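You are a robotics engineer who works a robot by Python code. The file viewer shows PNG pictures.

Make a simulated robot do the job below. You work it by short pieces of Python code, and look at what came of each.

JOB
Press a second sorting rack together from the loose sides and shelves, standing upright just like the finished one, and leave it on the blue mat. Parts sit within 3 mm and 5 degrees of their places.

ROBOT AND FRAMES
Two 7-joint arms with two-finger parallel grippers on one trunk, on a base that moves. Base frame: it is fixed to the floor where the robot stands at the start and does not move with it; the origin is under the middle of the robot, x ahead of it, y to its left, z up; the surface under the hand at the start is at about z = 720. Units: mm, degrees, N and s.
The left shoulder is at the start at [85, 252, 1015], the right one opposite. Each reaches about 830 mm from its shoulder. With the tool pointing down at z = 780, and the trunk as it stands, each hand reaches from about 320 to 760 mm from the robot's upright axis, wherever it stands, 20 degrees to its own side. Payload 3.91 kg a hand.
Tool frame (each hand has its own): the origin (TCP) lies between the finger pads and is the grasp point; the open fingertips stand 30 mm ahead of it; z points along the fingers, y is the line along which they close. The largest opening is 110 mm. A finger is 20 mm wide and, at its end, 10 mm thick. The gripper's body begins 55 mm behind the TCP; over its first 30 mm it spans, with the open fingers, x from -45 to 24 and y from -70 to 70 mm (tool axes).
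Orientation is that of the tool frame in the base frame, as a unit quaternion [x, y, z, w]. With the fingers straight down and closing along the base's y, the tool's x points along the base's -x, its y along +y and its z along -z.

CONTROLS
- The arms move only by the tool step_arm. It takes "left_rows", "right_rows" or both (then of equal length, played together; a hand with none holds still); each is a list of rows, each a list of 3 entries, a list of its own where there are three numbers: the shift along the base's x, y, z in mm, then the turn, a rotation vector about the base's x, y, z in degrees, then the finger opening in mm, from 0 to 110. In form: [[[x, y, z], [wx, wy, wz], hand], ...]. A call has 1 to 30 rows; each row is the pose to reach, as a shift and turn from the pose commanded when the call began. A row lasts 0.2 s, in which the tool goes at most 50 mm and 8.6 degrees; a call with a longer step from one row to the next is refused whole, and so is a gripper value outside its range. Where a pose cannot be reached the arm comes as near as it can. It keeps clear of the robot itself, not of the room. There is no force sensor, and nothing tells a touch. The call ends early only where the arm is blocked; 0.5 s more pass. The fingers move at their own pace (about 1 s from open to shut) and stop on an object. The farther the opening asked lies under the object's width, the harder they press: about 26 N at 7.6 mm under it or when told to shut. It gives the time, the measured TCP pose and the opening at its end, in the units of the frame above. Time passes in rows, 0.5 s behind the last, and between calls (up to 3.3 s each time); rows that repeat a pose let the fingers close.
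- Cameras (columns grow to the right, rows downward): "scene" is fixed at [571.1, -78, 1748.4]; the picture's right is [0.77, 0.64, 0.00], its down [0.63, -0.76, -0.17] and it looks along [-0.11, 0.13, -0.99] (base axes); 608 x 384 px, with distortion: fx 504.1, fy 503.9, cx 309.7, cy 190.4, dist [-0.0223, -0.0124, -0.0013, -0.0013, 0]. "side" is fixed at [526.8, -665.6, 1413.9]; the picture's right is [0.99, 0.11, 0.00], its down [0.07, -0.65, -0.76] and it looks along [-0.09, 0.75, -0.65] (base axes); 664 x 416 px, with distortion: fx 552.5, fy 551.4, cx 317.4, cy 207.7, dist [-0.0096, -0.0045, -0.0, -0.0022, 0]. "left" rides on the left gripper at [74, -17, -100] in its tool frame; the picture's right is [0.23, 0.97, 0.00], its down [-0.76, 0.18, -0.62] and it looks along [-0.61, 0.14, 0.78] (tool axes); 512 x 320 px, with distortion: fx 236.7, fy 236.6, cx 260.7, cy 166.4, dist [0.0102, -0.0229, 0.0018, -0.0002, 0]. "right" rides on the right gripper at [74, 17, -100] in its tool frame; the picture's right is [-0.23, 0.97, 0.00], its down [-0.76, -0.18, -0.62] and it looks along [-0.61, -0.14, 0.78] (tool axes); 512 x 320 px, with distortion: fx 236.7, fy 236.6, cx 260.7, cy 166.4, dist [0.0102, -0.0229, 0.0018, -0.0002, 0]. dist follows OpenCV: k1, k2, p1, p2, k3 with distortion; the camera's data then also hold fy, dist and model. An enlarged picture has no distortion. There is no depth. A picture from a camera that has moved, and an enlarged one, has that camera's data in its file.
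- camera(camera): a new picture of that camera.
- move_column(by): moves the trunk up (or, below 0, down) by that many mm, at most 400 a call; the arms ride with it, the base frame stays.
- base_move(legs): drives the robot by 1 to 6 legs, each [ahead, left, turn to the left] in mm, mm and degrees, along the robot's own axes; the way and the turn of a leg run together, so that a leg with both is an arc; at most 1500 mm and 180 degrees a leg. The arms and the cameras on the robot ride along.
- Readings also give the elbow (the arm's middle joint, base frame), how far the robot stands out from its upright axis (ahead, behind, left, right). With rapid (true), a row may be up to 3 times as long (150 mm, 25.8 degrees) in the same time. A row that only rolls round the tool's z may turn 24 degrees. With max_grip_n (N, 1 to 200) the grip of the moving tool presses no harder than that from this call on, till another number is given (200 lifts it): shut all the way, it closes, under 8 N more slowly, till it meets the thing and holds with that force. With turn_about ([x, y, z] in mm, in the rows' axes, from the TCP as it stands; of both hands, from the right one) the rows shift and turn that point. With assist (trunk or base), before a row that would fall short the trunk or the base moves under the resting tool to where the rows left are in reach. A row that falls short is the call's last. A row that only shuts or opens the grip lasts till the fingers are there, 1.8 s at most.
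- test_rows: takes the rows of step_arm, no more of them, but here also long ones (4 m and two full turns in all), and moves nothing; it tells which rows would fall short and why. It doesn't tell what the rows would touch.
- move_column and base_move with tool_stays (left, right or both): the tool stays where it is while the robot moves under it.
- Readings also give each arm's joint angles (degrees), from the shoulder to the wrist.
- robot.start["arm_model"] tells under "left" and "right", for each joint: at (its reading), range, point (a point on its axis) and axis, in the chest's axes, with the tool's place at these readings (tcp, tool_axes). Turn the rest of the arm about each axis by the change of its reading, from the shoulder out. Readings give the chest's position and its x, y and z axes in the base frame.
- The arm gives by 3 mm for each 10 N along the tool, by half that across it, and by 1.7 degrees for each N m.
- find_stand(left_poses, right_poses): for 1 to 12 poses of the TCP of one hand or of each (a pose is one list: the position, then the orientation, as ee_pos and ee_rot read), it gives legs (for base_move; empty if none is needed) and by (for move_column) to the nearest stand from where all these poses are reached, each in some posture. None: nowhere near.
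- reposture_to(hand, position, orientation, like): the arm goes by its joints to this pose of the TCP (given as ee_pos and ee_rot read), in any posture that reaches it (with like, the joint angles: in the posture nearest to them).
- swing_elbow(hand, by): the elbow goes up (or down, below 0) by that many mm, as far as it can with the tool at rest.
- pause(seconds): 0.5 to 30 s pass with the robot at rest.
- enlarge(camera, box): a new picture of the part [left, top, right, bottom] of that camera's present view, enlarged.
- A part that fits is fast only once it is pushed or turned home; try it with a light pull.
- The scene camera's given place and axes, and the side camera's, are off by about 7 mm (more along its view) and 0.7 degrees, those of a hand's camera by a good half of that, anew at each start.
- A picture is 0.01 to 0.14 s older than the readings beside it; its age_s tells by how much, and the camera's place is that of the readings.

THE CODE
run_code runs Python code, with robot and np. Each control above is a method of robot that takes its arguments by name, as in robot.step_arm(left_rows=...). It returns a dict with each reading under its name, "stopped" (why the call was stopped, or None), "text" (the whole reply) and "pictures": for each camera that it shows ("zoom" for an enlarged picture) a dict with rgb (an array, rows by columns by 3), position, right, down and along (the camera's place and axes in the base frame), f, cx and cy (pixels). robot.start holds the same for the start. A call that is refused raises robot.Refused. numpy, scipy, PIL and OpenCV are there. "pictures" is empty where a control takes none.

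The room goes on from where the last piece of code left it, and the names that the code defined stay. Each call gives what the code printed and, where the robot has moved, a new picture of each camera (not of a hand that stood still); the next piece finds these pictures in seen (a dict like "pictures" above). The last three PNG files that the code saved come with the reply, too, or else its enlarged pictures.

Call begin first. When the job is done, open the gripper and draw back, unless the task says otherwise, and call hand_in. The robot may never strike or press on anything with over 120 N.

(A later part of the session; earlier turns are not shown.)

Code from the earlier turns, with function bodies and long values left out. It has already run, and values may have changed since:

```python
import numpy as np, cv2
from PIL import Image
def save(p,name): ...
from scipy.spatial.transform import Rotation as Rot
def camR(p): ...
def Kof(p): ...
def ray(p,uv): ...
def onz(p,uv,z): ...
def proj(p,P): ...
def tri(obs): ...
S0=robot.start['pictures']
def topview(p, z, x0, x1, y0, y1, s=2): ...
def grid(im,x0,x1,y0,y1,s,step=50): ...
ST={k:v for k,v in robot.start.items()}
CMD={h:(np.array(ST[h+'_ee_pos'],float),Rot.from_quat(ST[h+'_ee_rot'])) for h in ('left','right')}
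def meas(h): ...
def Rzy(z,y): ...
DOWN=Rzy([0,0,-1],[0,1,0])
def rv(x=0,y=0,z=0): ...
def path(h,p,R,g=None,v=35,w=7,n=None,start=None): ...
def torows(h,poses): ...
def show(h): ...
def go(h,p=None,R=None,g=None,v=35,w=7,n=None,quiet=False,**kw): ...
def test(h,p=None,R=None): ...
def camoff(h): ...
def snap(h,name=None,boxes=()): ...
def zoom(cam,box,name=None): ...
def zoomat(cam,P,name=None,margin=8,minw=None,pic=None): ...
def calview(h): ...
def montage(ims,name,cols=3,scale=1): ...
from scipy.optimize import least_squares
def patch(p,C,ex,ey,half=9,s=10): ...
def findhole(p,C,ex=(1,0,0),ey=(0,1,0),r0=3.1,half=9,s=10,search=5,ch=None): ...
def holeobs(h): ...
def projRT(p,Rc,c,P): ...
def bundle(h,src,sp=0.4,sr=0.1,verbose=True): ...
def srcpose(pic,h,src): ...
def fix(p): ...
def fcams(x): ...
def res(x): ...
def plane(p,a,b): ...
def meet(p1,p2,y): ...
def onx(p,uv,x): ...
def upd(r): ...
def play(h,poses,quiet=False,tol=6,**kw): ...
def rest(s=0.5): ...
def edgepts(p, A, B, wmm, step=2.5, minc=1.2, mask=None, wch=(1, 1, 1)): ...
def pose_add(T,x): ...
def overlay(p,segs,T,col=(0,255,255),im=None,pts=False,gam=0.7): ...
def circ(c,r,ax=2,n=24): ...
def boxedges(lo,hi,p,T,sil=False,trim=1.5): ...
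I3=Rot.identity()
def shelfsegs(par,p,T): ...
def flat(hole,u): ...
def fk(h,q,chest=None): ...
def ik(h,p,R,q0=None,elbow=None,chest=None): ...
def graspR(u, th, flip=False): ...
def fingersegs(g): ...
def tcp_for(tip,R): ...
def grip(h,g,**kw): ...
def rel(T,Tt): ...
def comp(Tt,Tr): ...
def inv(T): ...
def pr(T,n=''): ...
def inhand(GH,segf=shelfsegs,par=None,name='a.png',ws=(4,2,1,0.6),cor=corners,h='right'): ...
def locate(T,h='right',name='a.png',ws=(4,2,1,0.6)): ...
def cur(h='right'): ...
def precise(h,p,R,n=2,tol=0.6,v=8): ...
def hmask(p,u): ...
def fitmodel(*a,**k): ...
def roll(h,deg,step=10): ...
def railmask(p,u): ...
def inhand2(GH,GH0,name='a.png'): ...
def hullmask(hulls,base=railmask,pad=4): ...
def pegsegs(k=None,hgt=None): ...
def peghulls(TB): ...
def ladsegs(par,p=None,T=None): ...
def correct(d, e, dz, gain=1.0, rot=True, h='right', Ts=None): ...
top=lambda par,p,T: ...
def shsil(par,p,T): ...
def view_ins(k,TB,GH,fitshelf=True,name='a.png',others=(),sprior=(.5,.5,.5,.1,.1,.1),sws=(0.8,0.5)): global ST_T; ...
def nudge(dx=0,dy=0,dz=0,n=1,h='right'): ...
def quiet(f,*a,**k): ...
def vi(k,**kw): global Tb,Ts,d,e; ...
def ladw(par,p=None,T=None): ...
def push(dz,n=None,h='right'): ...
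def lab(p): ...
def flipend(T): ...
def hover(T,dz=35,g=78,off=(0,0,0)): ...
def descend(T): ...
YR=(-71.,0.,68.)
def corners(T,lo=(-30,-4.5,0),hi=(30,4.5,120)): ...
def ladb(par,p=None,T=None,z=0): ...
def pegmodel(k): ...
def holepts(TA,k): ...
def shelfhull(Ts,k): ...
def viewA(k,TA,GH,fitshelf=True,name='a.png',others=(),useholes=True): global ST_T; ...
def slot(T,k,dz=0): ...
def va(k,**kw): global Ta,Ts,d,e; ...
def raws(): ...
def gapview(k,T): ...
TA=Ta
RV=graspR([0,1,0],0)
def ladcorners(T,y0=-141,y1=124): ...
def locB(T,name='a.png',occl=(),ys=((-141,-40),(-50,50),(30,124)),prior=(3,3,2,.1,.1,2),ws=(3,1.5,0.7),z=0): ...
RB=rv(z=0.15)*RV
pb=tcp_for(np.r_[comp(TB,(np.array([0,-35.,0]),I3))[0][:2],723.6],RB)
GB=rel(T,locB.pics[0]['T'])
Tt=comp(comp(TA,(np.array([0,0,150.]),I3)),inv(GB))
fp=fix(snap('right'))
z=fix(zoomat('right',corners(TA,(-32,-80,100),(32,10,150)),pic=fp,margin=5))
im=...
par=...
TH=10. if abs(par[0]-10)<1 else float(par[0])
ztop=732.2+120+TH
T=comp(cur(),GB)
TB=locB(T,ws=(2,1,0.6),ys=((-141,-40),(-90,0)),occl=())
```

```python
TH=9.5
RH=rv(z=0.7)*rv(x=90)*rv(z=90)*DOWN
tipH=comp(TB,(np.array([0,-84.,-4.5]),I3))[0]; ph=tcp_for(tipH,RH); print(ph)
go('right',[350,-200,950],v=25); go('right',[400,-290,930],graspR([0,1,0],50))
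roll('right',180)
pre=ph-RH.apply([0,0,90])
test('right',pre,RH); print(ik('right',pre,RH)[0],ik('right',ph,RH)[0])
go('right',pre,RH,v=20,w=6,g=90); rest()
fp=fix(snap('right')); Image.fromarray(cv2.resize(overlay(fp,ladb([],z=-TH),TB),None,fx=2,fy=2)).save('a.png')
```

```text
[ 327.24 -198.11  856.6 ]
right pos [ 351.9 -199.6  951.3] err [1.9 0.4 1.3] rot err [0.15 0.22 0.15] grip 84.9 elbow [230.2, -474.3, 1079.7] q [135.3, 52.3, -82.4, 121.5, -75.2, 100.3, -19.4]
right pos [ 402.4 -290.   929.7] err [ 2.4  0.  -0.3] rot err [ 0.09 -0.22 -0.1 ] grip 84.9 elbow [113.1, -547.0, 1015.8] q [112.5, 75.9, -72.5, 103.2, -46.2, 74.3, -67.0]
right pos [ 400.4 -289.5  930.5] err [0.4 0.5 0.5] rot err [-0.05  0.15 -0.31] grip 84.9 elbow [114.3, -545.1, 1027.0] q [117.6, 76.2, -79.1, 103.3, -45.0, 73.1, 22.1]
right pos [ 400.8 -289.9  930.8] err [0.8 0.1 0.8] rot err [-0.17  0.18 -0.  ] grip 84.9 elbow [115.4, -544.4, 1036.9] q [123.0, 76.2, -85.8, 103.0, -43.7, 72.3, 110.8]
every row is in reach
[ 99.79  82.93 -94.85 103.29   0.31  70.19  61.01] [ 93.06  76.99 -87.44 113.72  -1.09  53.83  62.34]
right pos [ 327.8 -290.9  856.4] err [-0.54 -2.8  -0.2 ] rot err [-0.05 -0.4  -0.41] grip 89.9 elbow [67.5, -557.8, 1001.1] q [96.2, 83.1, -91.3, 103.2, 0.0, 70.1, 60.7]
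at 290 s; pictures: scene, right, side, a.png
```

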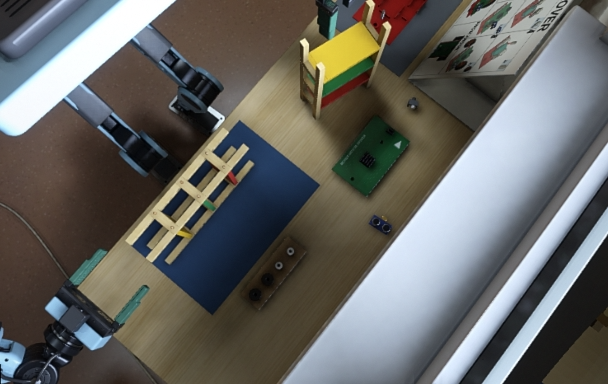

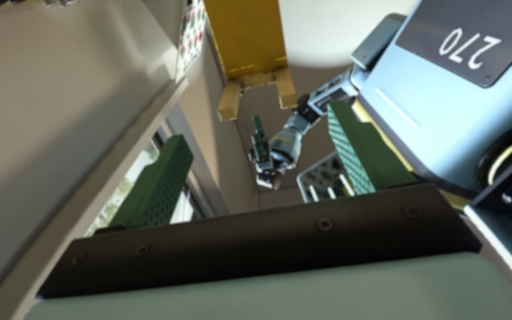

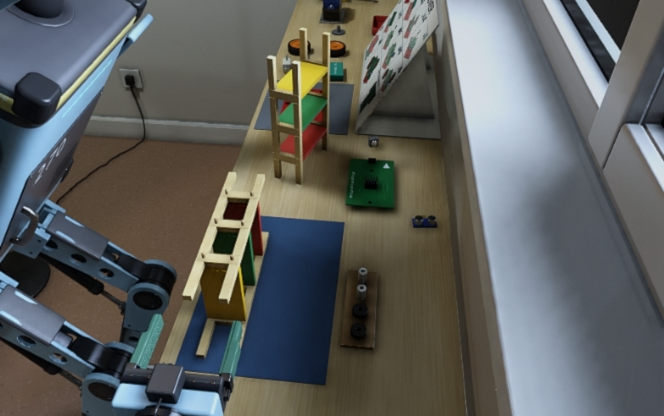

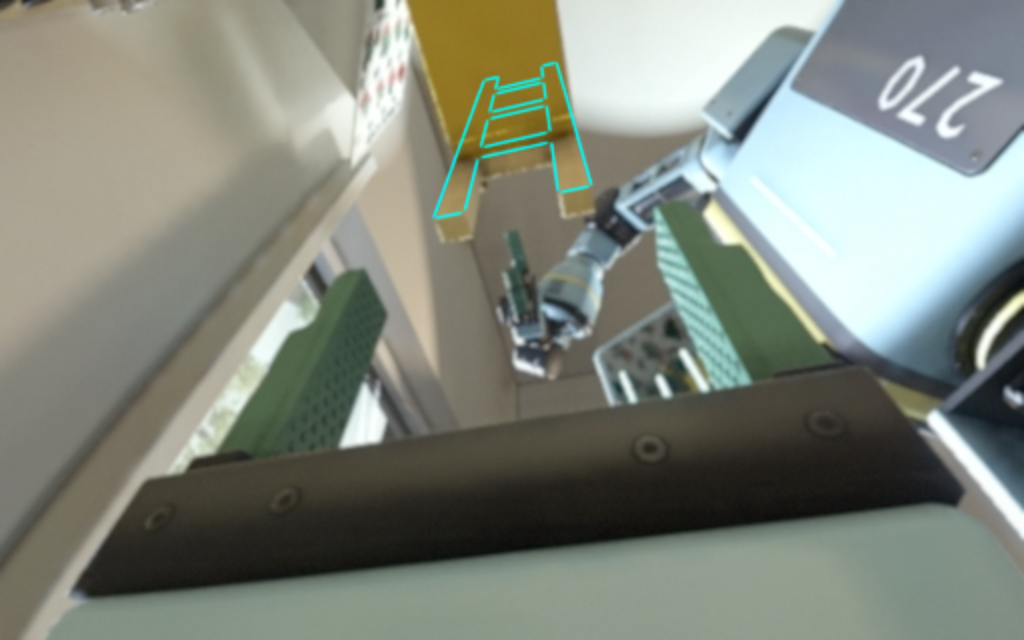

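```python
go('right',ph-RH.apply([0,0,20]),v=15); go('right',ph,v=8); precise('right',ph,RH,n=2,tol=0.8)
GB=rel(TB,cur()); pr(GB)
grip('right',66); grip('right',0)
assert 57<ST['right_gripper_width']<60.5
go('right',CMD['right'][0]+[0,0,12],v=5); go('right',CMD['right'][0]+[0,0,50],v=15); rest()
za=zoom('side',[140,130,330,330],'a.png')
```

```text
right pos [ 326.7 -217.9  856.7] err [-0.78  0.21  0.1 ] rot err [0.23 0.   0.22] grip 89.9 elbow [87.7, -549.4, 990.0] q [94.9, 78.3, -89.8, 111.4, -0.2, 57.8, 61.5]
right pos [ 329.3 -200.1  857.2] err [ 2.06 -1.99  0.6 ] rot err [0.34 0.   0.1 ] grip 89.9 elbow [98.4, -545.7, 987.7] q [97.0, 76.5, -92.5, 112.8, 0.5, 54.6, 60.5]
  err [-1.68  2.09 -0.09] [-0.27  0.05 -0.11]
  err [-0.29 -0.92  0.61] [ 0.43 -0.07 -0.08]
 [ -4.93  -0.17 113.29] [ 69.2  -69.35 -68.83]
right pos [ 326.3 -197.6  857.1] err [ 0.74 -0.49  0.05] rot err [-0.1  -0.04  0.12] grip 65.8 elbow [99.4, -547.5, 984.7] q [96.8, 76.7, -92.4, 113.6, 0.4, 53.5, 60.4]
right pos [ 326.2 -197.7  857. ] err [ 0.64 -0.59 -0.05] rot err [-0.16 -0.1   0.06] grip 59.3 elbow [99.4, -547.5, 984.7] q [96.8, 76.8, -92.4, 113.6, 0.4, 53.6, 60.4]
right pos [ 326.1 -196.9  868. ] err [ 0.54  0.21 -1.05] rot err [-0.28  0.02  0.06] grip 59.3 elbow [98.0, -546.9, 991.6] q [97.8, 77.5, -91.6, 114.8, 0.1, 53.1, 62.4]
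right pos [ 325.6 -195.8  917. ] err [ 0.04  1.31 -2.05] rot err [-0.28  0.02  0.06] grip 59.3 elbow [80.8, -553.7, 1004.8] q [101.9, 80.7, -88.0, 119.2, -0.7, 51.8, 70.6]
at 298 s; pictures: scene, right, side, a.png
```

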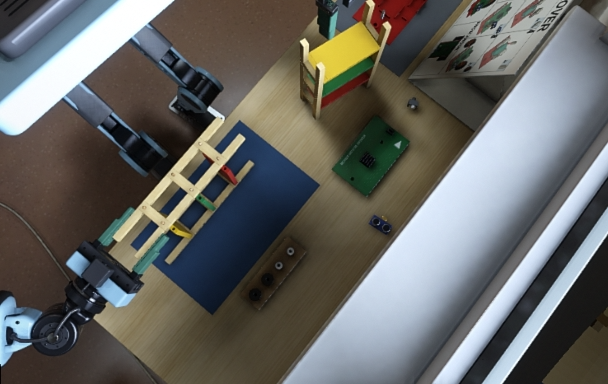

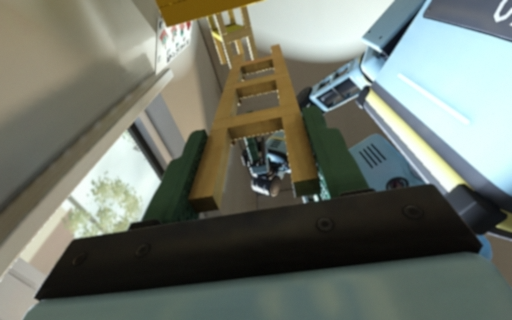

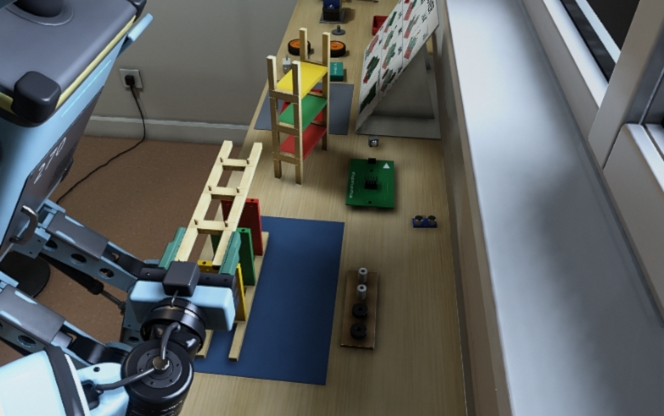

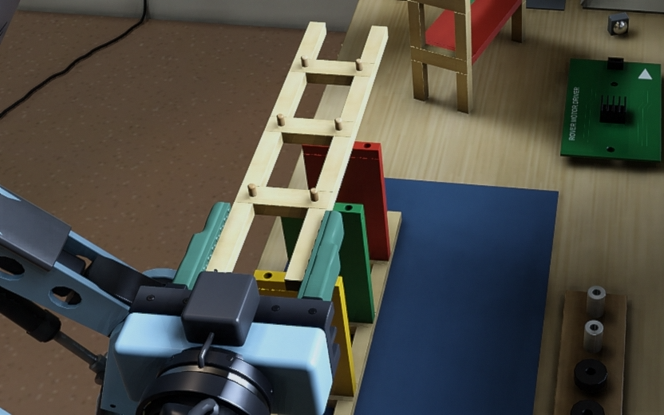

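```python
roll('right',-180,step=7.5); rest()
T=comp(cur(),GB); pr(T)
T=locB(T,ws=(3,1.5,0.7),ys=((-141,-40),(-80,10),(-10,124)),prior=(2,2,2,1,1,1),z=-TH); GB=rel(T,locB.pics[0]['T']); pr(GB)
za=zoom('side',[140,130,330,330],'b.png')
```

```text
right pos [ 326.4 -196.3  918.8] err [ 0.84  0.81 -0.25] rot err [-0.05 -0.23  0.04] grip 59.3 elbow [83.5, -552.1, 998.7] q [97.8, 80.8, -83.2, 119.3, -1.4, 51.9, 3.8]
right pos [ 326.5 -196.   919.3] err [0.94 1.11 0.25] rot err [ 0.03 -0.24  0.09] grip 59.3 elbow [75.6, -552.8, 993.0] q [87.8, 80.3, -72.1, 119.1, -3.8, 52.2, -61.2]
right pos [ 325.9 -198.   918.4] err [ 0.34 -0.89 -0.65] rot err [ 0.12  0.08 -0.11] grip 59.3 elbow [75.2, -554.0, 989.3] q [82.2, 79.7, -67.0, 118.6, -4.9, 52.7, -105.7]
 [324.71 -85.5  914.18] [   0.57 -179.68   -0.36]
fit n 655 med 0.063 d [ 0.11 -1.4  -0.53  0.   -1.16  0.56] par [-0.13] sd [0.03 0.24 0.08 0.03 0.17 0.02 0.02]
B [324.82 -86.91 913.65] [ -1.44 179.16   0.36]
 [ -5.45  -0.07 111.88] [ 69.08 -69.94 -70.09]
at 304 s; pictures: scene, right, side, a.png, b.png
```

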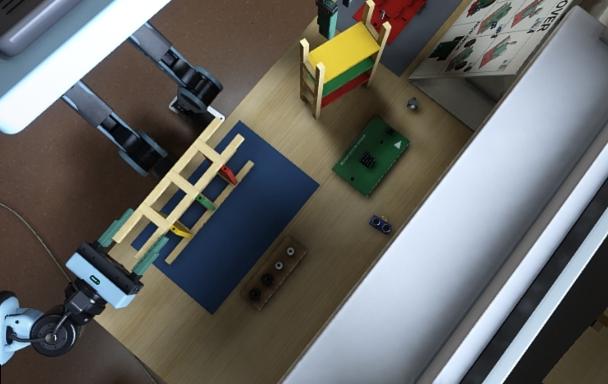

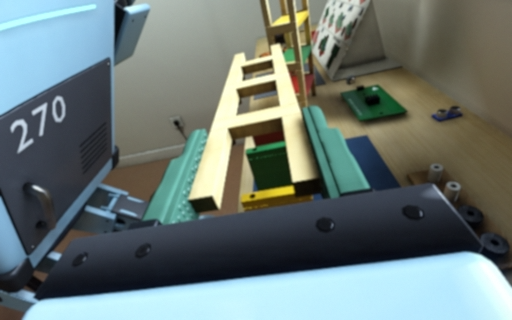

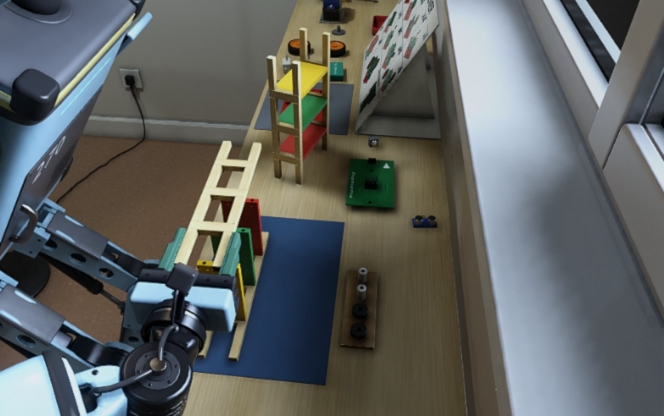

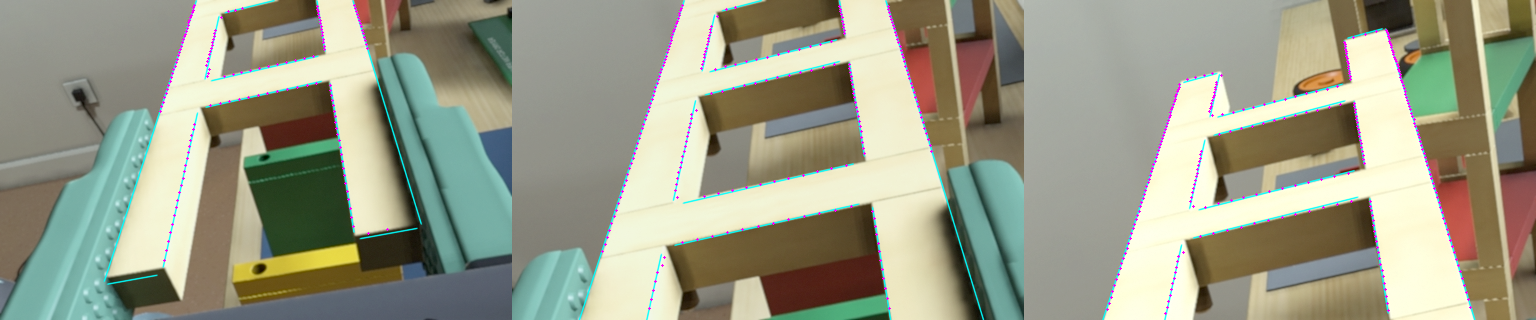

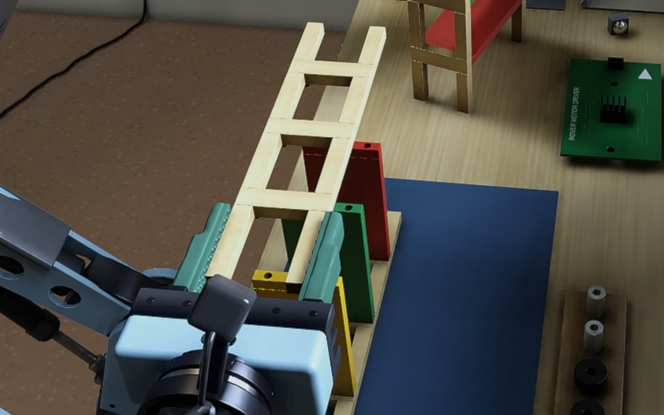

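```python
def ladboxes(T,th=None):
    th=th or TH
    return [(T,(s*24-6,-141,-th),(s*24+6,124,0)) for s in (-1,1)]+[(T,(-18,y-8,-th),(18,y+8,0)) for y in YR]
def shelfboxes(TA): return [(TA,(-30,y-4.5,0),(30,y+4.5,120)) for y in YR]
def gripboxes(T,g,cam=True):
    B=[(T,(-11,s*(g/2+6)-6,-55),(11,s*(g/2+6)+6,30)) for s in (-1,1)]+[(T,(-13,s*(g/2+8)-8,-55),(13,s*(g/2+8)+8,2)) for s in (-1,1)]+[(T,(-22,-66,-110),(22,66,-55)),(T,(-47,-22,-110),(-20,22,-60))]
    if cam: B+=[(T,(-45,-45,-240),(45,45,-110)),(T,(55,-5,-135),(100,40,-80)),(T,(0,0,-150),(75,25,-110))]
    return B
def hidden(P,c,boxes,grow):
    hid=np.zeros(len(P),bool)
    for T,lo,hi in boxes:
        M=T[1].as_matrix(); a=(P-T[0])@M; o=(c-T[0])@M; dv=o-a; dv[np.abs(dv)<1e-9]=1e-9
        t1=(np.array(lo)-grow-a)/dv; t2=(np.array(hi)+grow-a)/dv
        tn=np.minimum(t1,t2).max(1); tf=np.maximum(t1,t2).min(1)
        hid|=(tn<tf)&(tf>0)&(tn<1)
    return hid
def collect(pics,segs,T,w,selfb,otherb,step=2.0):
    obs=[]
    for p in pics:
        oth=[b for b in otherb(p)]
        for si,sg in enumerate(segs):
            A,B=T[0]+T[1].apply(np.array(sg,float))
            n=max(2,int(np.linalg.norm(B-A)/step)); t=(np.arange(n)+.5)/n; P=A+np.outer(t,B-A)
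            vis=~(hidden(P,p['position'],selfb,-0.35)|hidden(P,p['position'],oth,1.2))
            if vis.sum()<2: continue
            e=[a for a in edgepts(p,A,B,w,step=step,minc=2.0,mask=railmask) if vis[min(n-1,int(a[0]*n))]]
            if e: obs.append((p,si,np.array([a[0] for a in e]),np.array([a[1] for a in e]),e[0][2],np.array([a[3] for a in e])))
    return obs
def fit3(pics,segf,T0,par0,psd,prior,selff,otherb,ws=(2,1,0.6),sig=0.15,piv=None):
    x=np.r_[np.zeros(6),par0]; x0=x.copy(); sd=np.r_[prior,psd]; piv=T0[0] if piv is None else piv
    def pose(x): R=rv(*x[3:6]); return (piv+R.apply(T0[0]-piv)+x[:3],R*T0[1])
    Ms={id(p):camR(p) for p in pics}
    for w in ws:
        T=pose(x); obs=collect(pics,segf(x[6:]),T,w,selff(T),otherb)
        def res(x):
            T=pose(x); S=np.array(segf(x[6:]),float); S=T[0]+S@T[1].as_matrix().T; o=[]
            for p,si,t,uv,nn,sc in obs:
                A,B=S[si]; o.append(((projRT(p,Ms[id(p)],p['position'],A+np.outer(t,B-A))-uv)@nn)*sc/sig)
            o=np.concatenate(o); c=max(1,w/sig/4); o=np.sign(o)*c*np.sqrt(np.log1p((o/c)**2))
            return np.r_[o*0.5,(x-x0)/sd]
        f=least_squares(res,x); x=f.x
    n=len(f.fun)-len(x); print('fit3 n',n,'med',round(float(np.median(abs(f.fun[:n]))*2*sig),3),'d',x[:6],'par',x[6:],'sd',np.sqrt(np.diag(np.linalg.inv(f.jac.T@f.jac))))
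    fitmodel.obs=obs
    return pose(x),x[6:]
def Bsegs(par):
    th=par[0] if len(par) else TH
    S=ladb([0],z=0)+ladb([0],z=-th)
    for y in (-141,124):
        for x in (-30,-18,18,30): S.append(((x,y,-1),(x,y,-th+1)))
    return S
def Ssegs(par=()):
    S=[]
    for y in YR:
        for a in (-4.5,4.5):
            S.append(((-29,y+a,120),(29,y+a,120)))
            for s in (-30,30): S+=[((s,y+a,119),(s,y+a,80)),((s,y+a,80),(s,y+a,40))]
        for s in (-30,30): S.append(((s,y-3.8,120),(s,y+3.8,120)))
    return S
def dots(p,obs,im=None,col=(255,0,255)):
    im=(255*(p['rgb']/255.)**0.8).astype(np.uint8) if im is None else im
    for o in obs:
        if o[0] is p:
            for u in o[3]: cv2.circle(im,tuple(int(a) for a in u.round()),1,col,-1)
    return im
def fixedviews(TA,zmin=100,zmax=150):
    out={}
    for cam in ('side','scene'):
        out[cam]=[fix(zoomat(cam,corners(TA,(-32,a,zmin),(32,b,zmax)),pic=fix(S0[cam]),margin=3)) for a,b in ((-140,-40),(-60,30),(10,124))]
    return out
V=fixedviews(TA,80,185); Tt=cur(); TBn=comp(Tt,GB); ims=[]; TAc={}
for cam in V:
    oth=lambda p:ladboxes(TBn)+gripboxes(Tt,59)
    TAc[cam],_=fit3(V[cam],Ssegs,TA,[],[],(3,3,3,.3,.3,.5),shelfboxes,oth,ws=(4,2,1,0.6),piv=TA[0]+[0,0,120]); oA=fitmodel.obs
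    dT=comp(TAc[cam],inv(TA))
    Tb,par=fit3(V[cam],Bsegs,comp(dT,TBn),[9.5],[1],(2,2,2,.5,.5,.5),ladboxes,lambda p:gripboxes(comp(dT,Tt),59),ws=(3,1.5,0.7))
    pr(rel(Tb,TAc[cam]),cam)
    ims+=[dots(p,fitmodel.obs,dots(p,oA,col=(0,255,255))) for p in V[cam]]
pr(rel(TBn,TA),'hand'); montage(ims,'a.png',cols=3,scale=0.8)
```

```text
fit3 n 616 med 0.071 d [-1.83  7.32 -7.25  1.01  0.04 -0.26] par [] sd [0.12 0.38 0.36 0.09 0.05 0.02]
fit3 n 1041 med 0.109 d [ 0.64 -2.43  4.11  0.86  0.33 -0.42] par [9.42] sd [0.26 0.72 0.65 0.08 0.18 0.03 0.09]
side [  0.38  -4.24 185.23] [  0.11 179.44   1.64]
fit3 n 644 med 0.079 d [ 1.75  0.29  8.93 -0.28  0.51  0.01] par [] sd [0.14 0.03 0.66 0.04 0.15 0.03]
fit3 n 1357 med 0.082 d [ -3.01   2.3  -11.1   -0.04   0.52   0.09] par [9.51] sd [0.13 0.03 0.45 0.19 0.14 0.06 0.11]
scene [ -3.12   0.48 169.96] [ -0.71 179.66   0.25]
hand [ -0.24  -1.89 181.08] [ -0.57 179.13   0.3 ]
at 304 s; pictures: a.png
```

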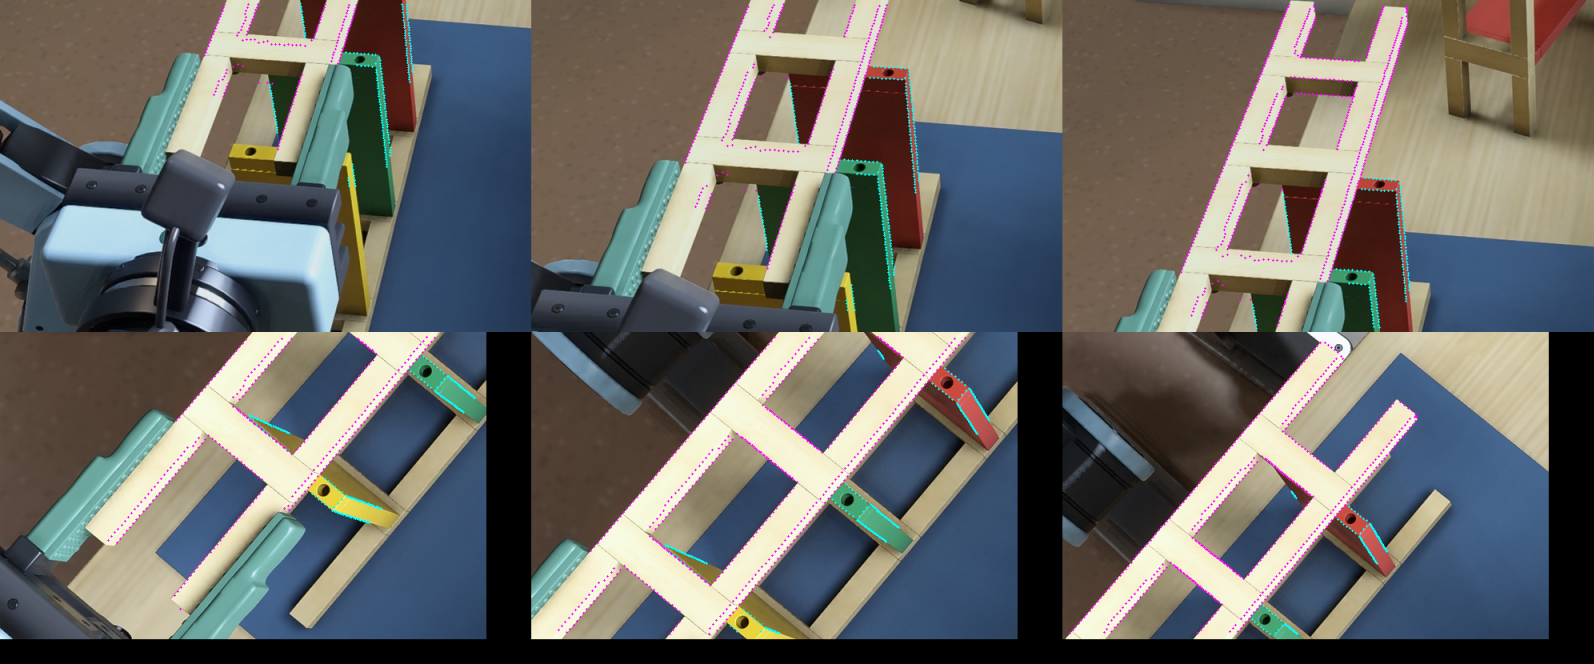

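```python
def collect(pics,segs,T,w,selfb,otherb,step=2.0):
    obs=[]
    for p in pics:
        oth=[b for b in otherb(p)]
        for si,sg in enumerate(segs):
            A,B=T[0]+T[1].apply(np.array(sg,float))
            n=max(2,int(np.linalg.norm(B-A)/step)); t=(np.arange(n)+.5)/n; P=A+np.outer(t,B-A)
            vis=~(hidden(P,p['position'],selfb,-0.35)|hidden(P,p['position'],oth,1.2))
            if vis.sum()<2: continue
            e=[a for a in edgepts(p,A,B,w,step=step,minc=MINC,mask=railmask) if vis[min(n-1,int(a[0]*n))]]
            if e: obs.append((p,si,np.array([a[0] for a in e]),np.array([a[1] for a in e]),e[0][2],np.array([a[3] for a in e])))
    return obs
MINC=7.0
def camshift(pics,TA,oth,ws=(3,1.5,0.7)):
    # shift a fixed camera sideways so that the shelves fit at TA
    pics=[dict(p) for p in pics]; M=camR(pics[0]); v=TA[0]+[0,0,120]-pics[0]['position']; v/=np.linalg.norm(v)
    e1=np.cross(v,M[:,1]); e1/=np.linalg.norm(e1); e2=np.cross(v,e1); tot=np.zeros(3)
    S=np.array(Ssegs(),float); S=TA[0]+S@TA[1].as_matrix().T
    for w in ws:
        obs=collect(pics,Ssegs(),TA,w,shelfboxes(TA),oth)
        def res(x): return np.concatenate([((projRT(p,M,p['position']+x[0]*e1+x[1]*e2,S[si][0]+np.outer(t,S[si][1]-S[si][0]))-uv)@nn)*sc for p,si,t,uv,nn,sc in obs])
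        f=least_squares(res,[0,0],loss='cauchy',f_scale=max(0.15,w/4)); dlt=f.x[0]*e1+f.x[1]*e2; tot+=dlt
        for p in pics: p['position']=p['position']+dlt
    print('camshift',tot,'n',len(f.fun),'med',np.median(abs(f.fun)).round(3))
    return pics,obs
def measureB(TA,GB,zmax=150,name='a.png',hand=True):
    V=fixedviews(TA,90,zmax); fp=fix(snap('right')); Tt=fp['T']; TBn=comp(Tt,GB); g=ST['right_gripper_width']; pics=[]; oA=[]
    for cam in V:
        ps,o=camshift(V[cam],TA,lambda p:ladboxes(TBn)+gripboxes(Tt,g)); pics+=ps; oA+=o
    Tb,par=fit3(pics,Bsegs,TBn,[TH],[.3],(2,2,2,.5,.5,.5),ladboxes,lambda p:gripboxes(Tt,g),ws=(3,1.5,0.7))
    montage([dots(p,fitmodel.obs,dots(p,oA,col=(0,255,255))) for p in pics],name,cols=3,scale=0.8)
    D=rel(Tb,comp(TA,(np.array([0,0,120.]),I3))); e=np.degrees((D[1]*rv(y=180)).as_rotvec())
    print('B rel. shelves',D[0],'rot',e,' per rung',[comp(D,(np.array([0,y,0]),I3))[0].round(2).tolist() for y in YR])
    measureB.pics=pics
    return Tb,D[0],e,Tt
GBi=(np.array([-5.0,-0.1,113.3]),Rot.from_matrix([[0,0,-1],[-1,0,0],[0,1,0]]).inv().inv())
pr(GBi); pr(comp(cur(),GBi))
```

```text
[ -5.   -0.1 113.3] [ 69.28 -69.28 -69.28]
 [324.78 -85.49 914.11] [   1.1  -179.89   -0.51]
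at 304 s; pictures: none, as the robot has not moved
```

```python
GB=GBi
def Btarget(TA,gap): return comp(TA,(np.array([0,0,120.+gap]),rv(y=180)))
Tt=comp(Btarget(TA,16),inv(GB)); pr(Tt)
go('right',Tt[0],Tt[1],v=10); rest()
Tb,d,e,Tt=measureB(TA,GB); pr(rel(Tb,Tt))
fp=fix(snap('right'))
zz=[fix(zoomat('right',corners(TA,(-32,y-10,110),(32,y+8,148)),pic=fp,margin=3)) for y in YR]
montage(zz,'b.png',cols=3)
```

```text
[ 326.23 -198.28  873.51] [-68.86 -69.5  -68.87]
right pos [ 329.4 -198.   873.4] err [ 3.17  0.28 -0.11] rot err [0.37 0.14 0.07] grip 59.3 elbow [86.2, -550.3, 970.3] q [77.6, 76.6, -68.4, 114.4, -6.0, 53.9, -111.3]
camshift [-0.48 -0.06  0.11] n 496 med 0.103
camshift [-0.52 -0.08  0.14] n 464 med 0.129
fit3 n 2471 med 0.158 d [-1.16  0.85 -0.19 -0.33 -1.13  0.34] par [9.19] sd [0.02 0.03 0.06 0.04 0.08 0.02 0.05]
B rel. shelves [ 1.05  0.82 16.18] rot [-0.07 -1.06  0.47]  per rung [[1.64, -70.18, 16.27], [1.05, 0.82, 16.18], [0.49, 68.82, 16.09]]
 [ -5.2   -1.24 114.17] [ 69.26 -70.2  -70.2 ]
at 306 s; pictures: scene, right, side, a.png, b.png
```

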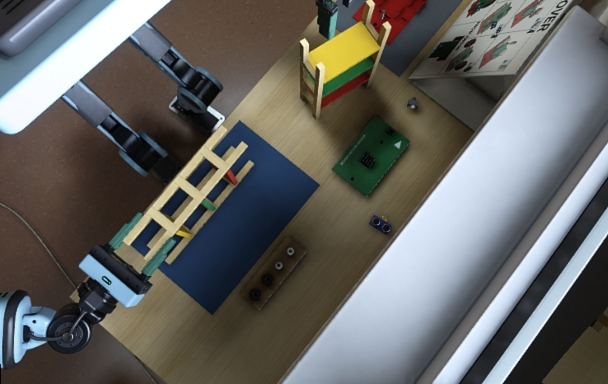

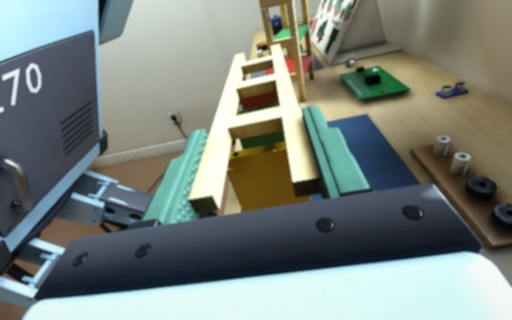

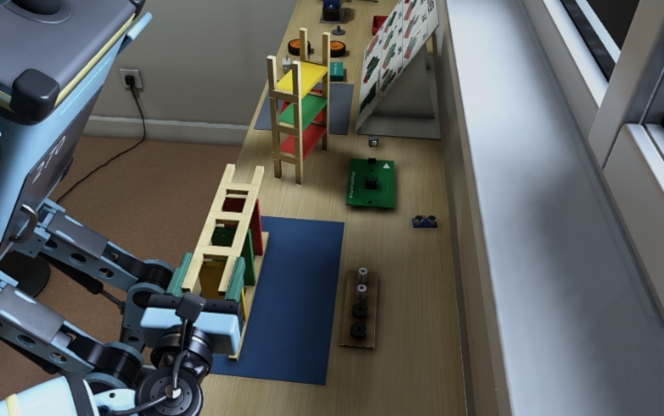

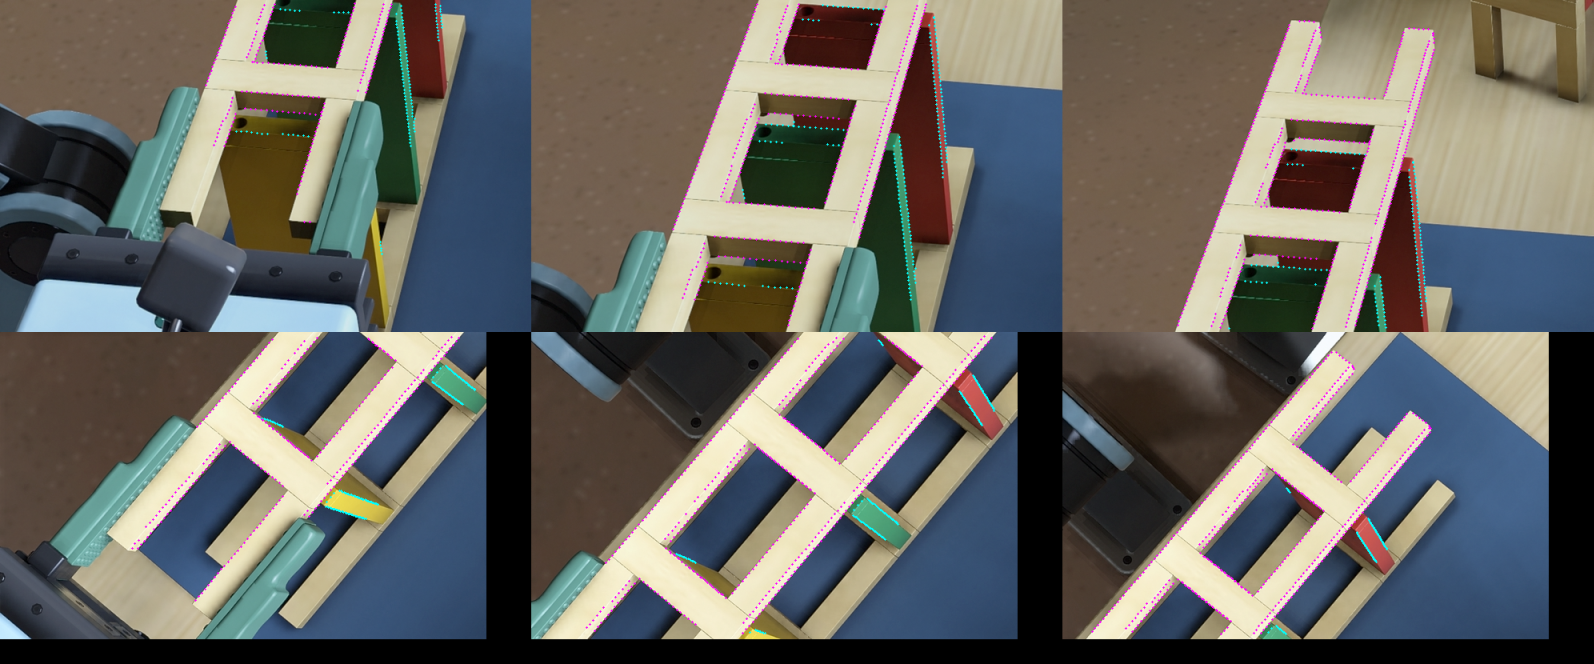

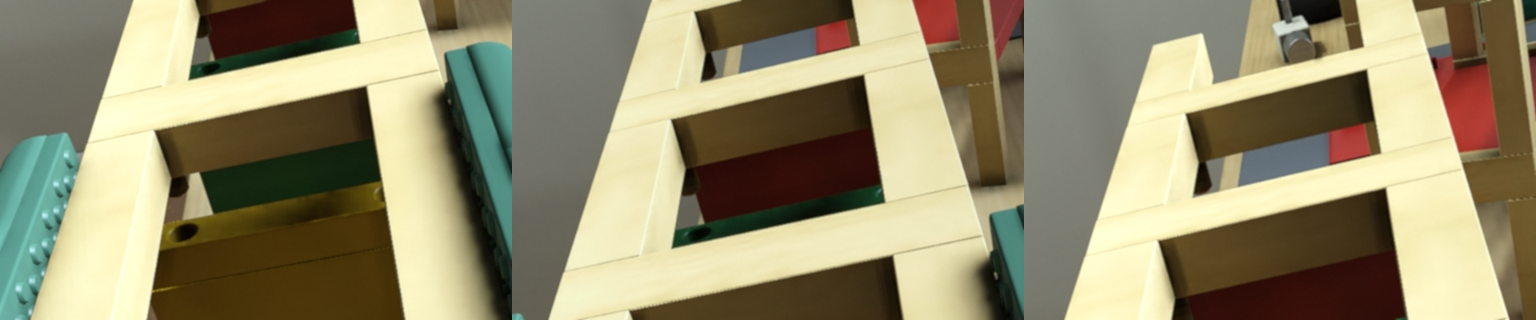

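```python
def correctB(Tb,d,e,Tt,gap,gain=1.0,rg=(1,0.5,1),n=3):
    dp=TA[1].apply([-d[0]*gain,-d[1]*gain,gap-d[2]]); p,R=CMD['right']
    dR=Rot.from_rotvec(-np.radians(np.array(e)*rg*gain)); piv=Tb[0]-Tt[0]
    go('right',p+dp+piv-dR.apply(piv),dR*R,n=n,quiet=True)
GB=rel(Tb,Tt)
correctB(Tb,d,e,Tt,10.5); rest()
Tb,d,e,Tt=measureB(TA,GB)
def pegviews(name='b.png',cams=('right','side')):
    ims=[]
    for cam in cams:
        fp=fix(snap(cam)) if cam in CMD else fix(S0[cam])
        for y in YR:
            z=fix(zoomat(cam,corners(TA,(-26,y-6,116),(-14,y+6,130)),pic=fp,margin=1)); c=proj(z,comp(TA,(np.array([-20,y,123.]),I3))[0])[0].astype(int)
            im=np.pad(z['rgb'],((100,100),(100,100),(0,0)))[c[1]+100-50:c[1]+100+50,c[0]+100-60:c[0]+100+60]
            ims.append(cv2.resize((255*(im/255.)**0.55).astype(np.uint8),None,fx=4,fy=4,interpolation=cv2.INTER_CUBIC))
    montage(ims,name,cols=3)
pegviews()
```

```text
camshift [-0.46 -0.15  0.01] n 479 med 0.096
camshift [-0.54 -0.09  0.15] n 448 med 0.128
fit3 n 2530 med 0.168 d [ 0.43 -0.29 -0.4  -0.03 -0.36  0.03] par [9.37] sd [0.02 0.03 0.06 0.04 0.08 0.02 0.05]
B rel. shelves [-0.65 -0.14  9.46] rot [-0.25 -0.97 -0.07]  per rung [[-0.73, -71.14, 9.77], [-0.65, -0.14, 9.46], [-0.57, 67.86, 9.17]]
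at 308 s; pictures: scene, right, side, a.png, b.png
```

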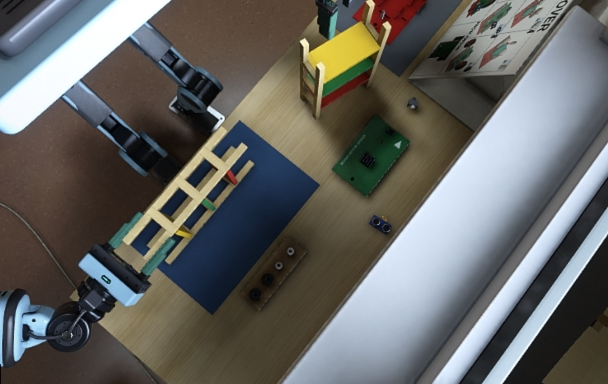

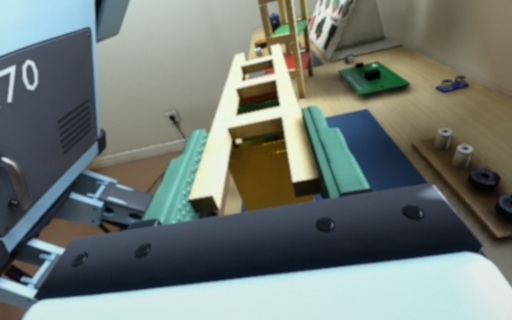

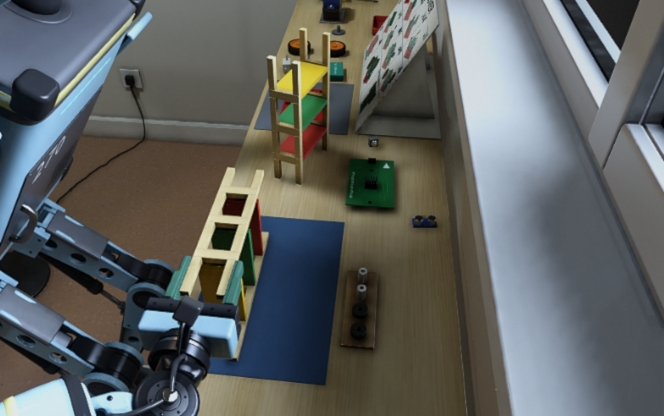

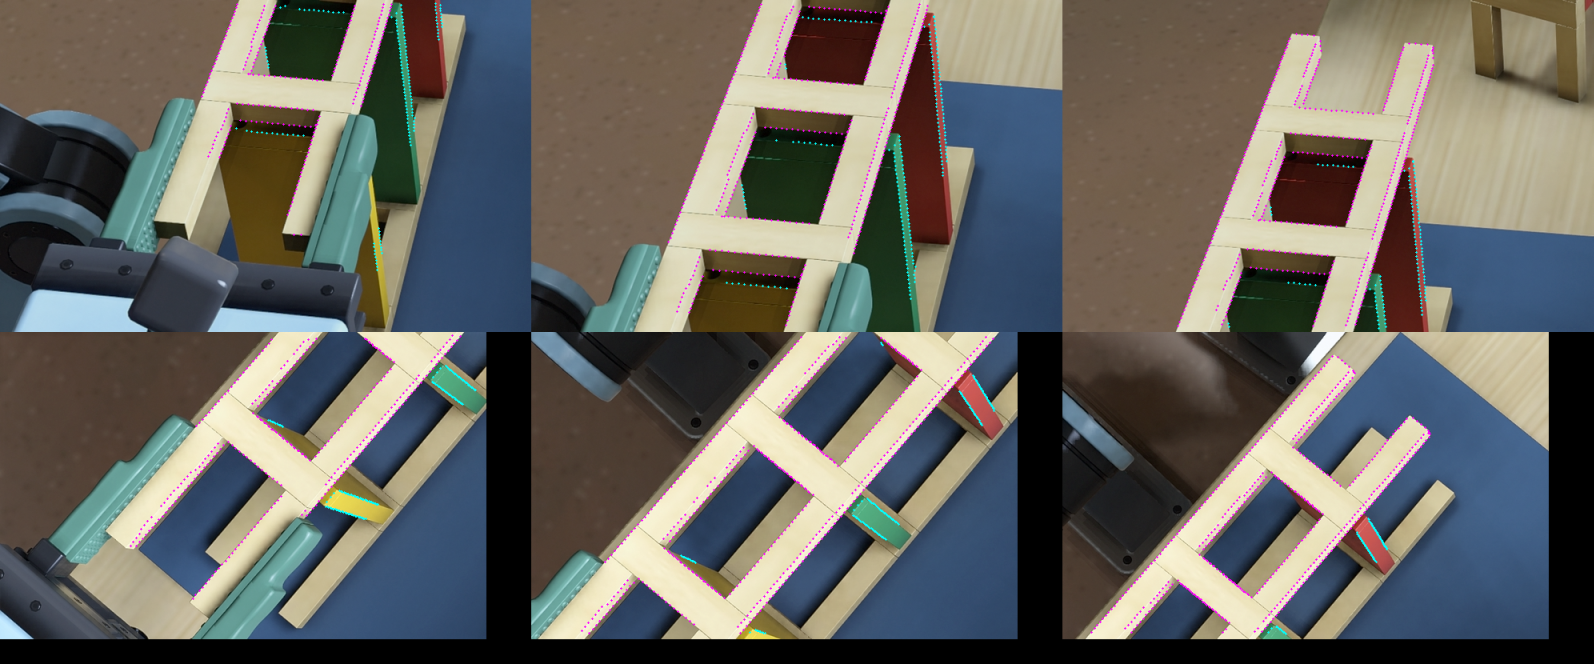

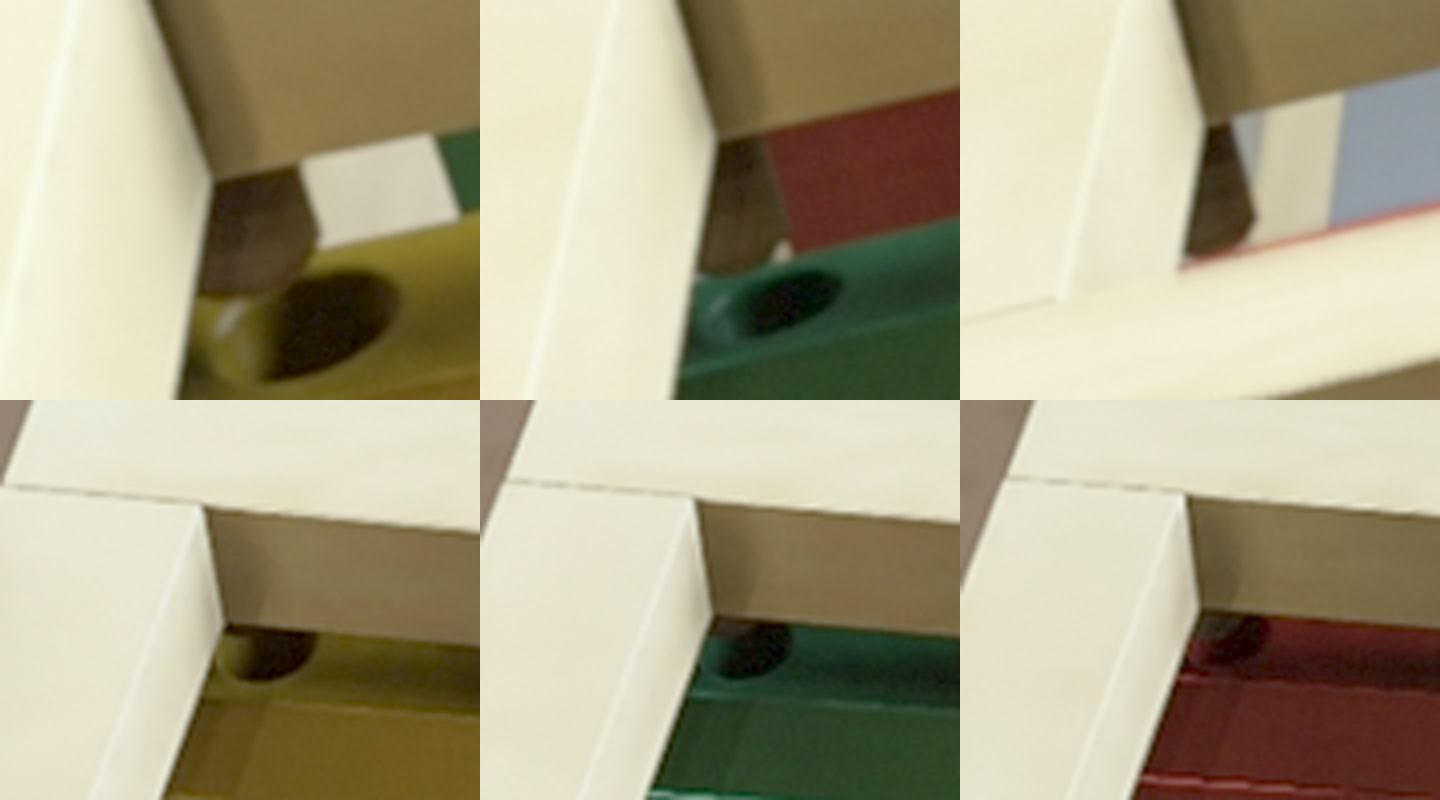

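```python
nudge(1.2,0.1,-1.0,n=3); rest(); pegviews('a.png',cams=('right',))
Tb,d,e,Tt=measureB(TA,GB,name='c.png')
```

```text
camshift [ 0.07 -2.04 -2.14] n 473 med 0.125
camshift [-0.56 -0.08  0.15] n 460 med 0.13
fit3 n 1732 med 0.099 d [ 0.74  0.12 -4.02  0.18 -0.09 -0.07] par [9.37] sd [0.02 0.02 0.05 0.03 0.08 0.02 0.05]
B rel. shelves [ 0.17 -0.95  4.57] rot [-0.05 -0.67 -0.13]  per rung [[0.01, -71.94, 4.63], [0.17, -0.95, 4.57], [0.33, 67.05, 4.51]]
at 309 s; pictures: scene, side, a.png, c.png
```

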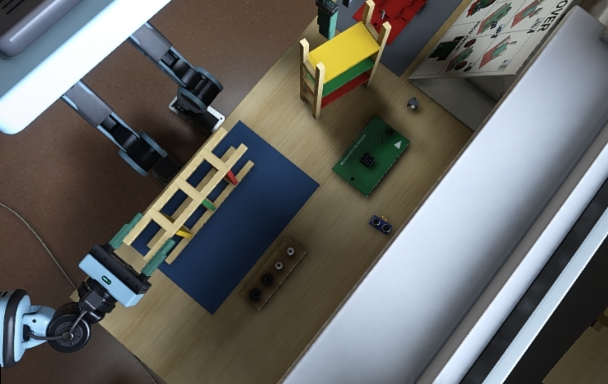

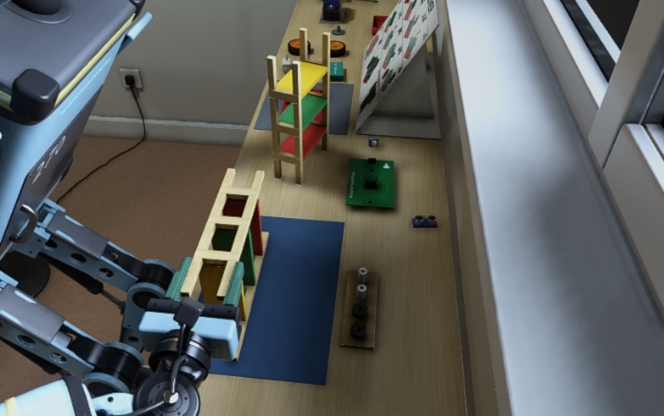

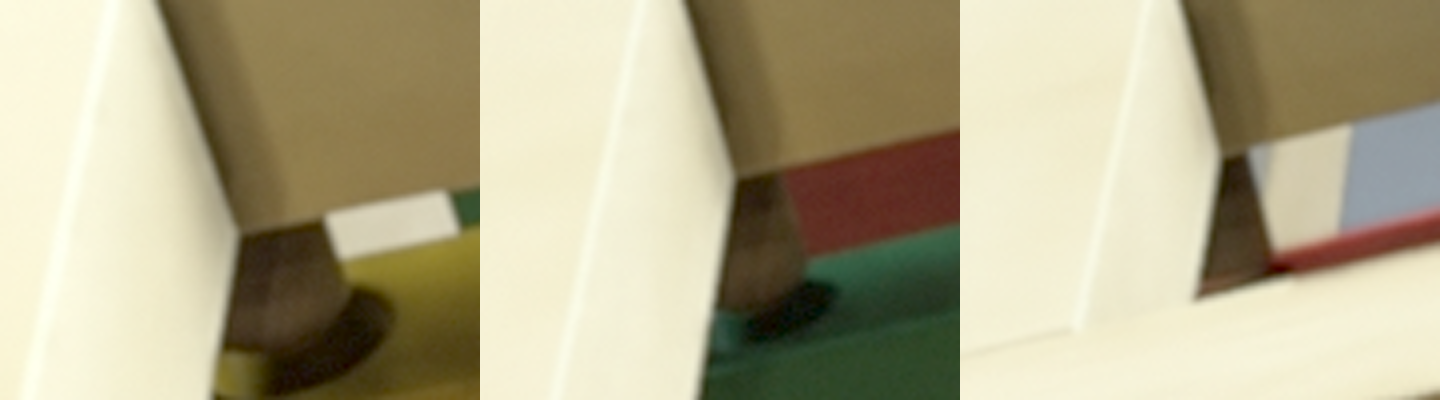

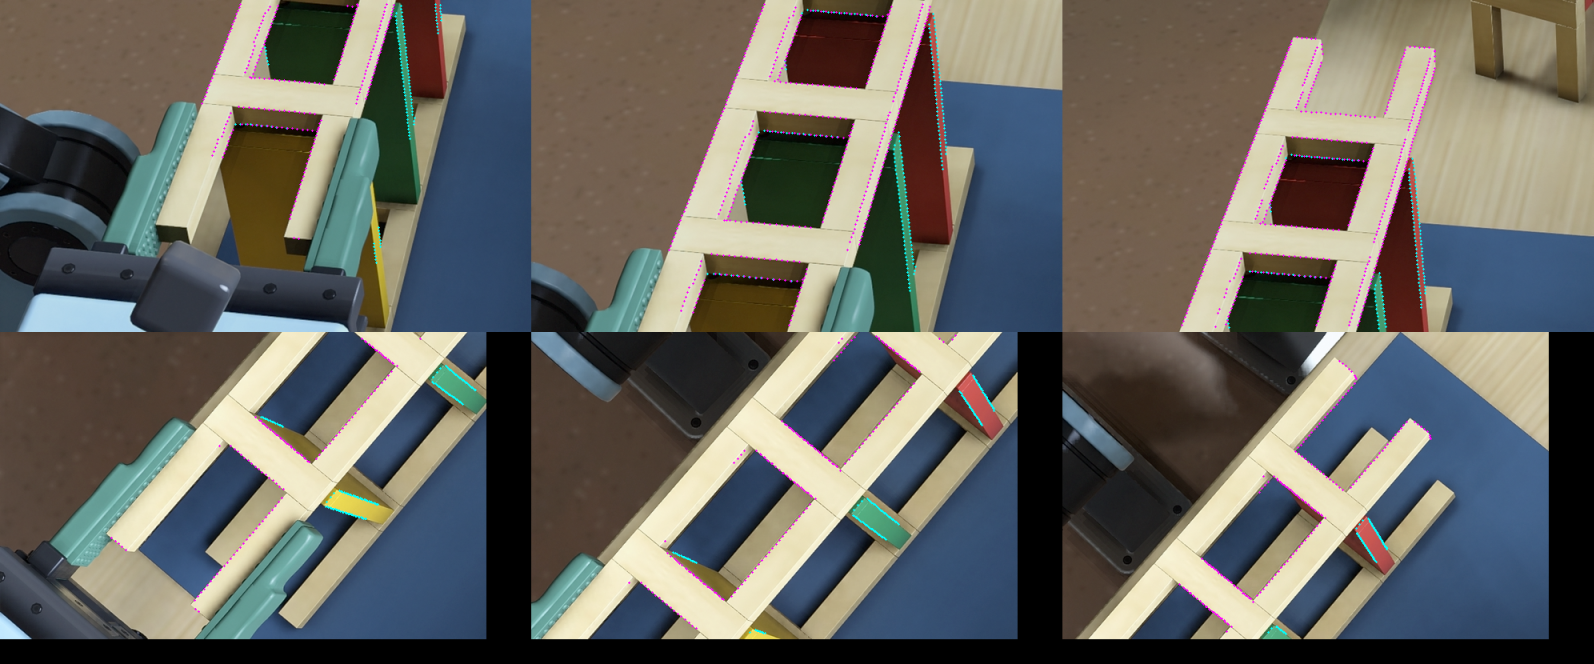

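```python
SHIFT={'side':np.array([-0.47,-0.1,0.05]),'scene':np.array([-0.54,-0.09,0.15])}
def measureB(TA,GB,zmax=150,name='c.png',TBn=None,gb=True):
    V=fixedviews(TA,90,zmax); fp=fix(snap('right')); Tt=fp['T']; TBn=TBn or comp(Tt,GB); g=ST['right_gripper_width']; pics=[]
    for cam in V: pics+=[dict(p,position=p['position']+SHIFT[cam]) for p in V[cam]]
    Tb,par=fit3(pics,Bsegs,TBn,[TH],[.3],(2,2,2,.5,.5,.5),ladboxes,lambda p:gripboxes(Tt,g),ws=(3,1.5,0.7))
    if name: montage([dots(p,fitmodel.obs) for p in pics],name,cols=3,scale=0.8)
    D=rel(Tb,comp(TA,(np.array([0,0,120.]),I3))); e=np.degrees((D[1]*rv(y=180)).as_rotvec())
    print('B rel. shelves',D[0],'rot',e,' per rung',[comp(D,(np.array([0,y,0]),I3))[0].round(2).tolist() for y in YR])
    return Tb,D[0],e,Tt
Tb,d,e,Tt=measureB(TA,GB,name=None)
nudge(0.7,0,-1.5,n=3); rest(); pegviews('a.png',cams=('right',))
Tb,d,e,Tt=measureB(TA,GB,name=None); show('right')
```

```text
fit3 n 2554 med 0.168 d [ 0.68  0.13 -0.12 -0.03 -0.56 -0.01] par [9.35] sd [0.02 0.03 0.06 0.04 0.08 0.02 0.05]
B rel. shelves [ 0.11 -0.93  8.46] rot [-0.26 -1.14 -0.07]  per rung [[0.02, -71.93, 8.79], [0.11, -0.93, 8.46], [0.19, 67.07, 8.15]]
fit3 n 2575 med 0.157 d [ 0.63 -0.61 -0.36 -0.07 -0.48  0.05] par [9.23] sd [0.02 0.03 0.06 0.04 0.08 0.02 0.05]
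B rel. shelves [1.08 0.21 8.  ] rot [-0.16 -1.03 -0.03]  per rung [[1.04, -70.79, 8.2], [1.08, 0.21, 8.0], [1.12, 68.21, 7.8]]
right pos [ 327.2 -196.9  865.2] err [1.02 2.14 0.03] rot err [ 0.18  0.07 -0.03] grip 59.3 elbow [84.1, -547.0, 968.4] q [76.5, 76.5, -68.6, 114.1, -5.8, 53.5, -112.2]
at 310 s; pictures: scene, right, side, a.png
```

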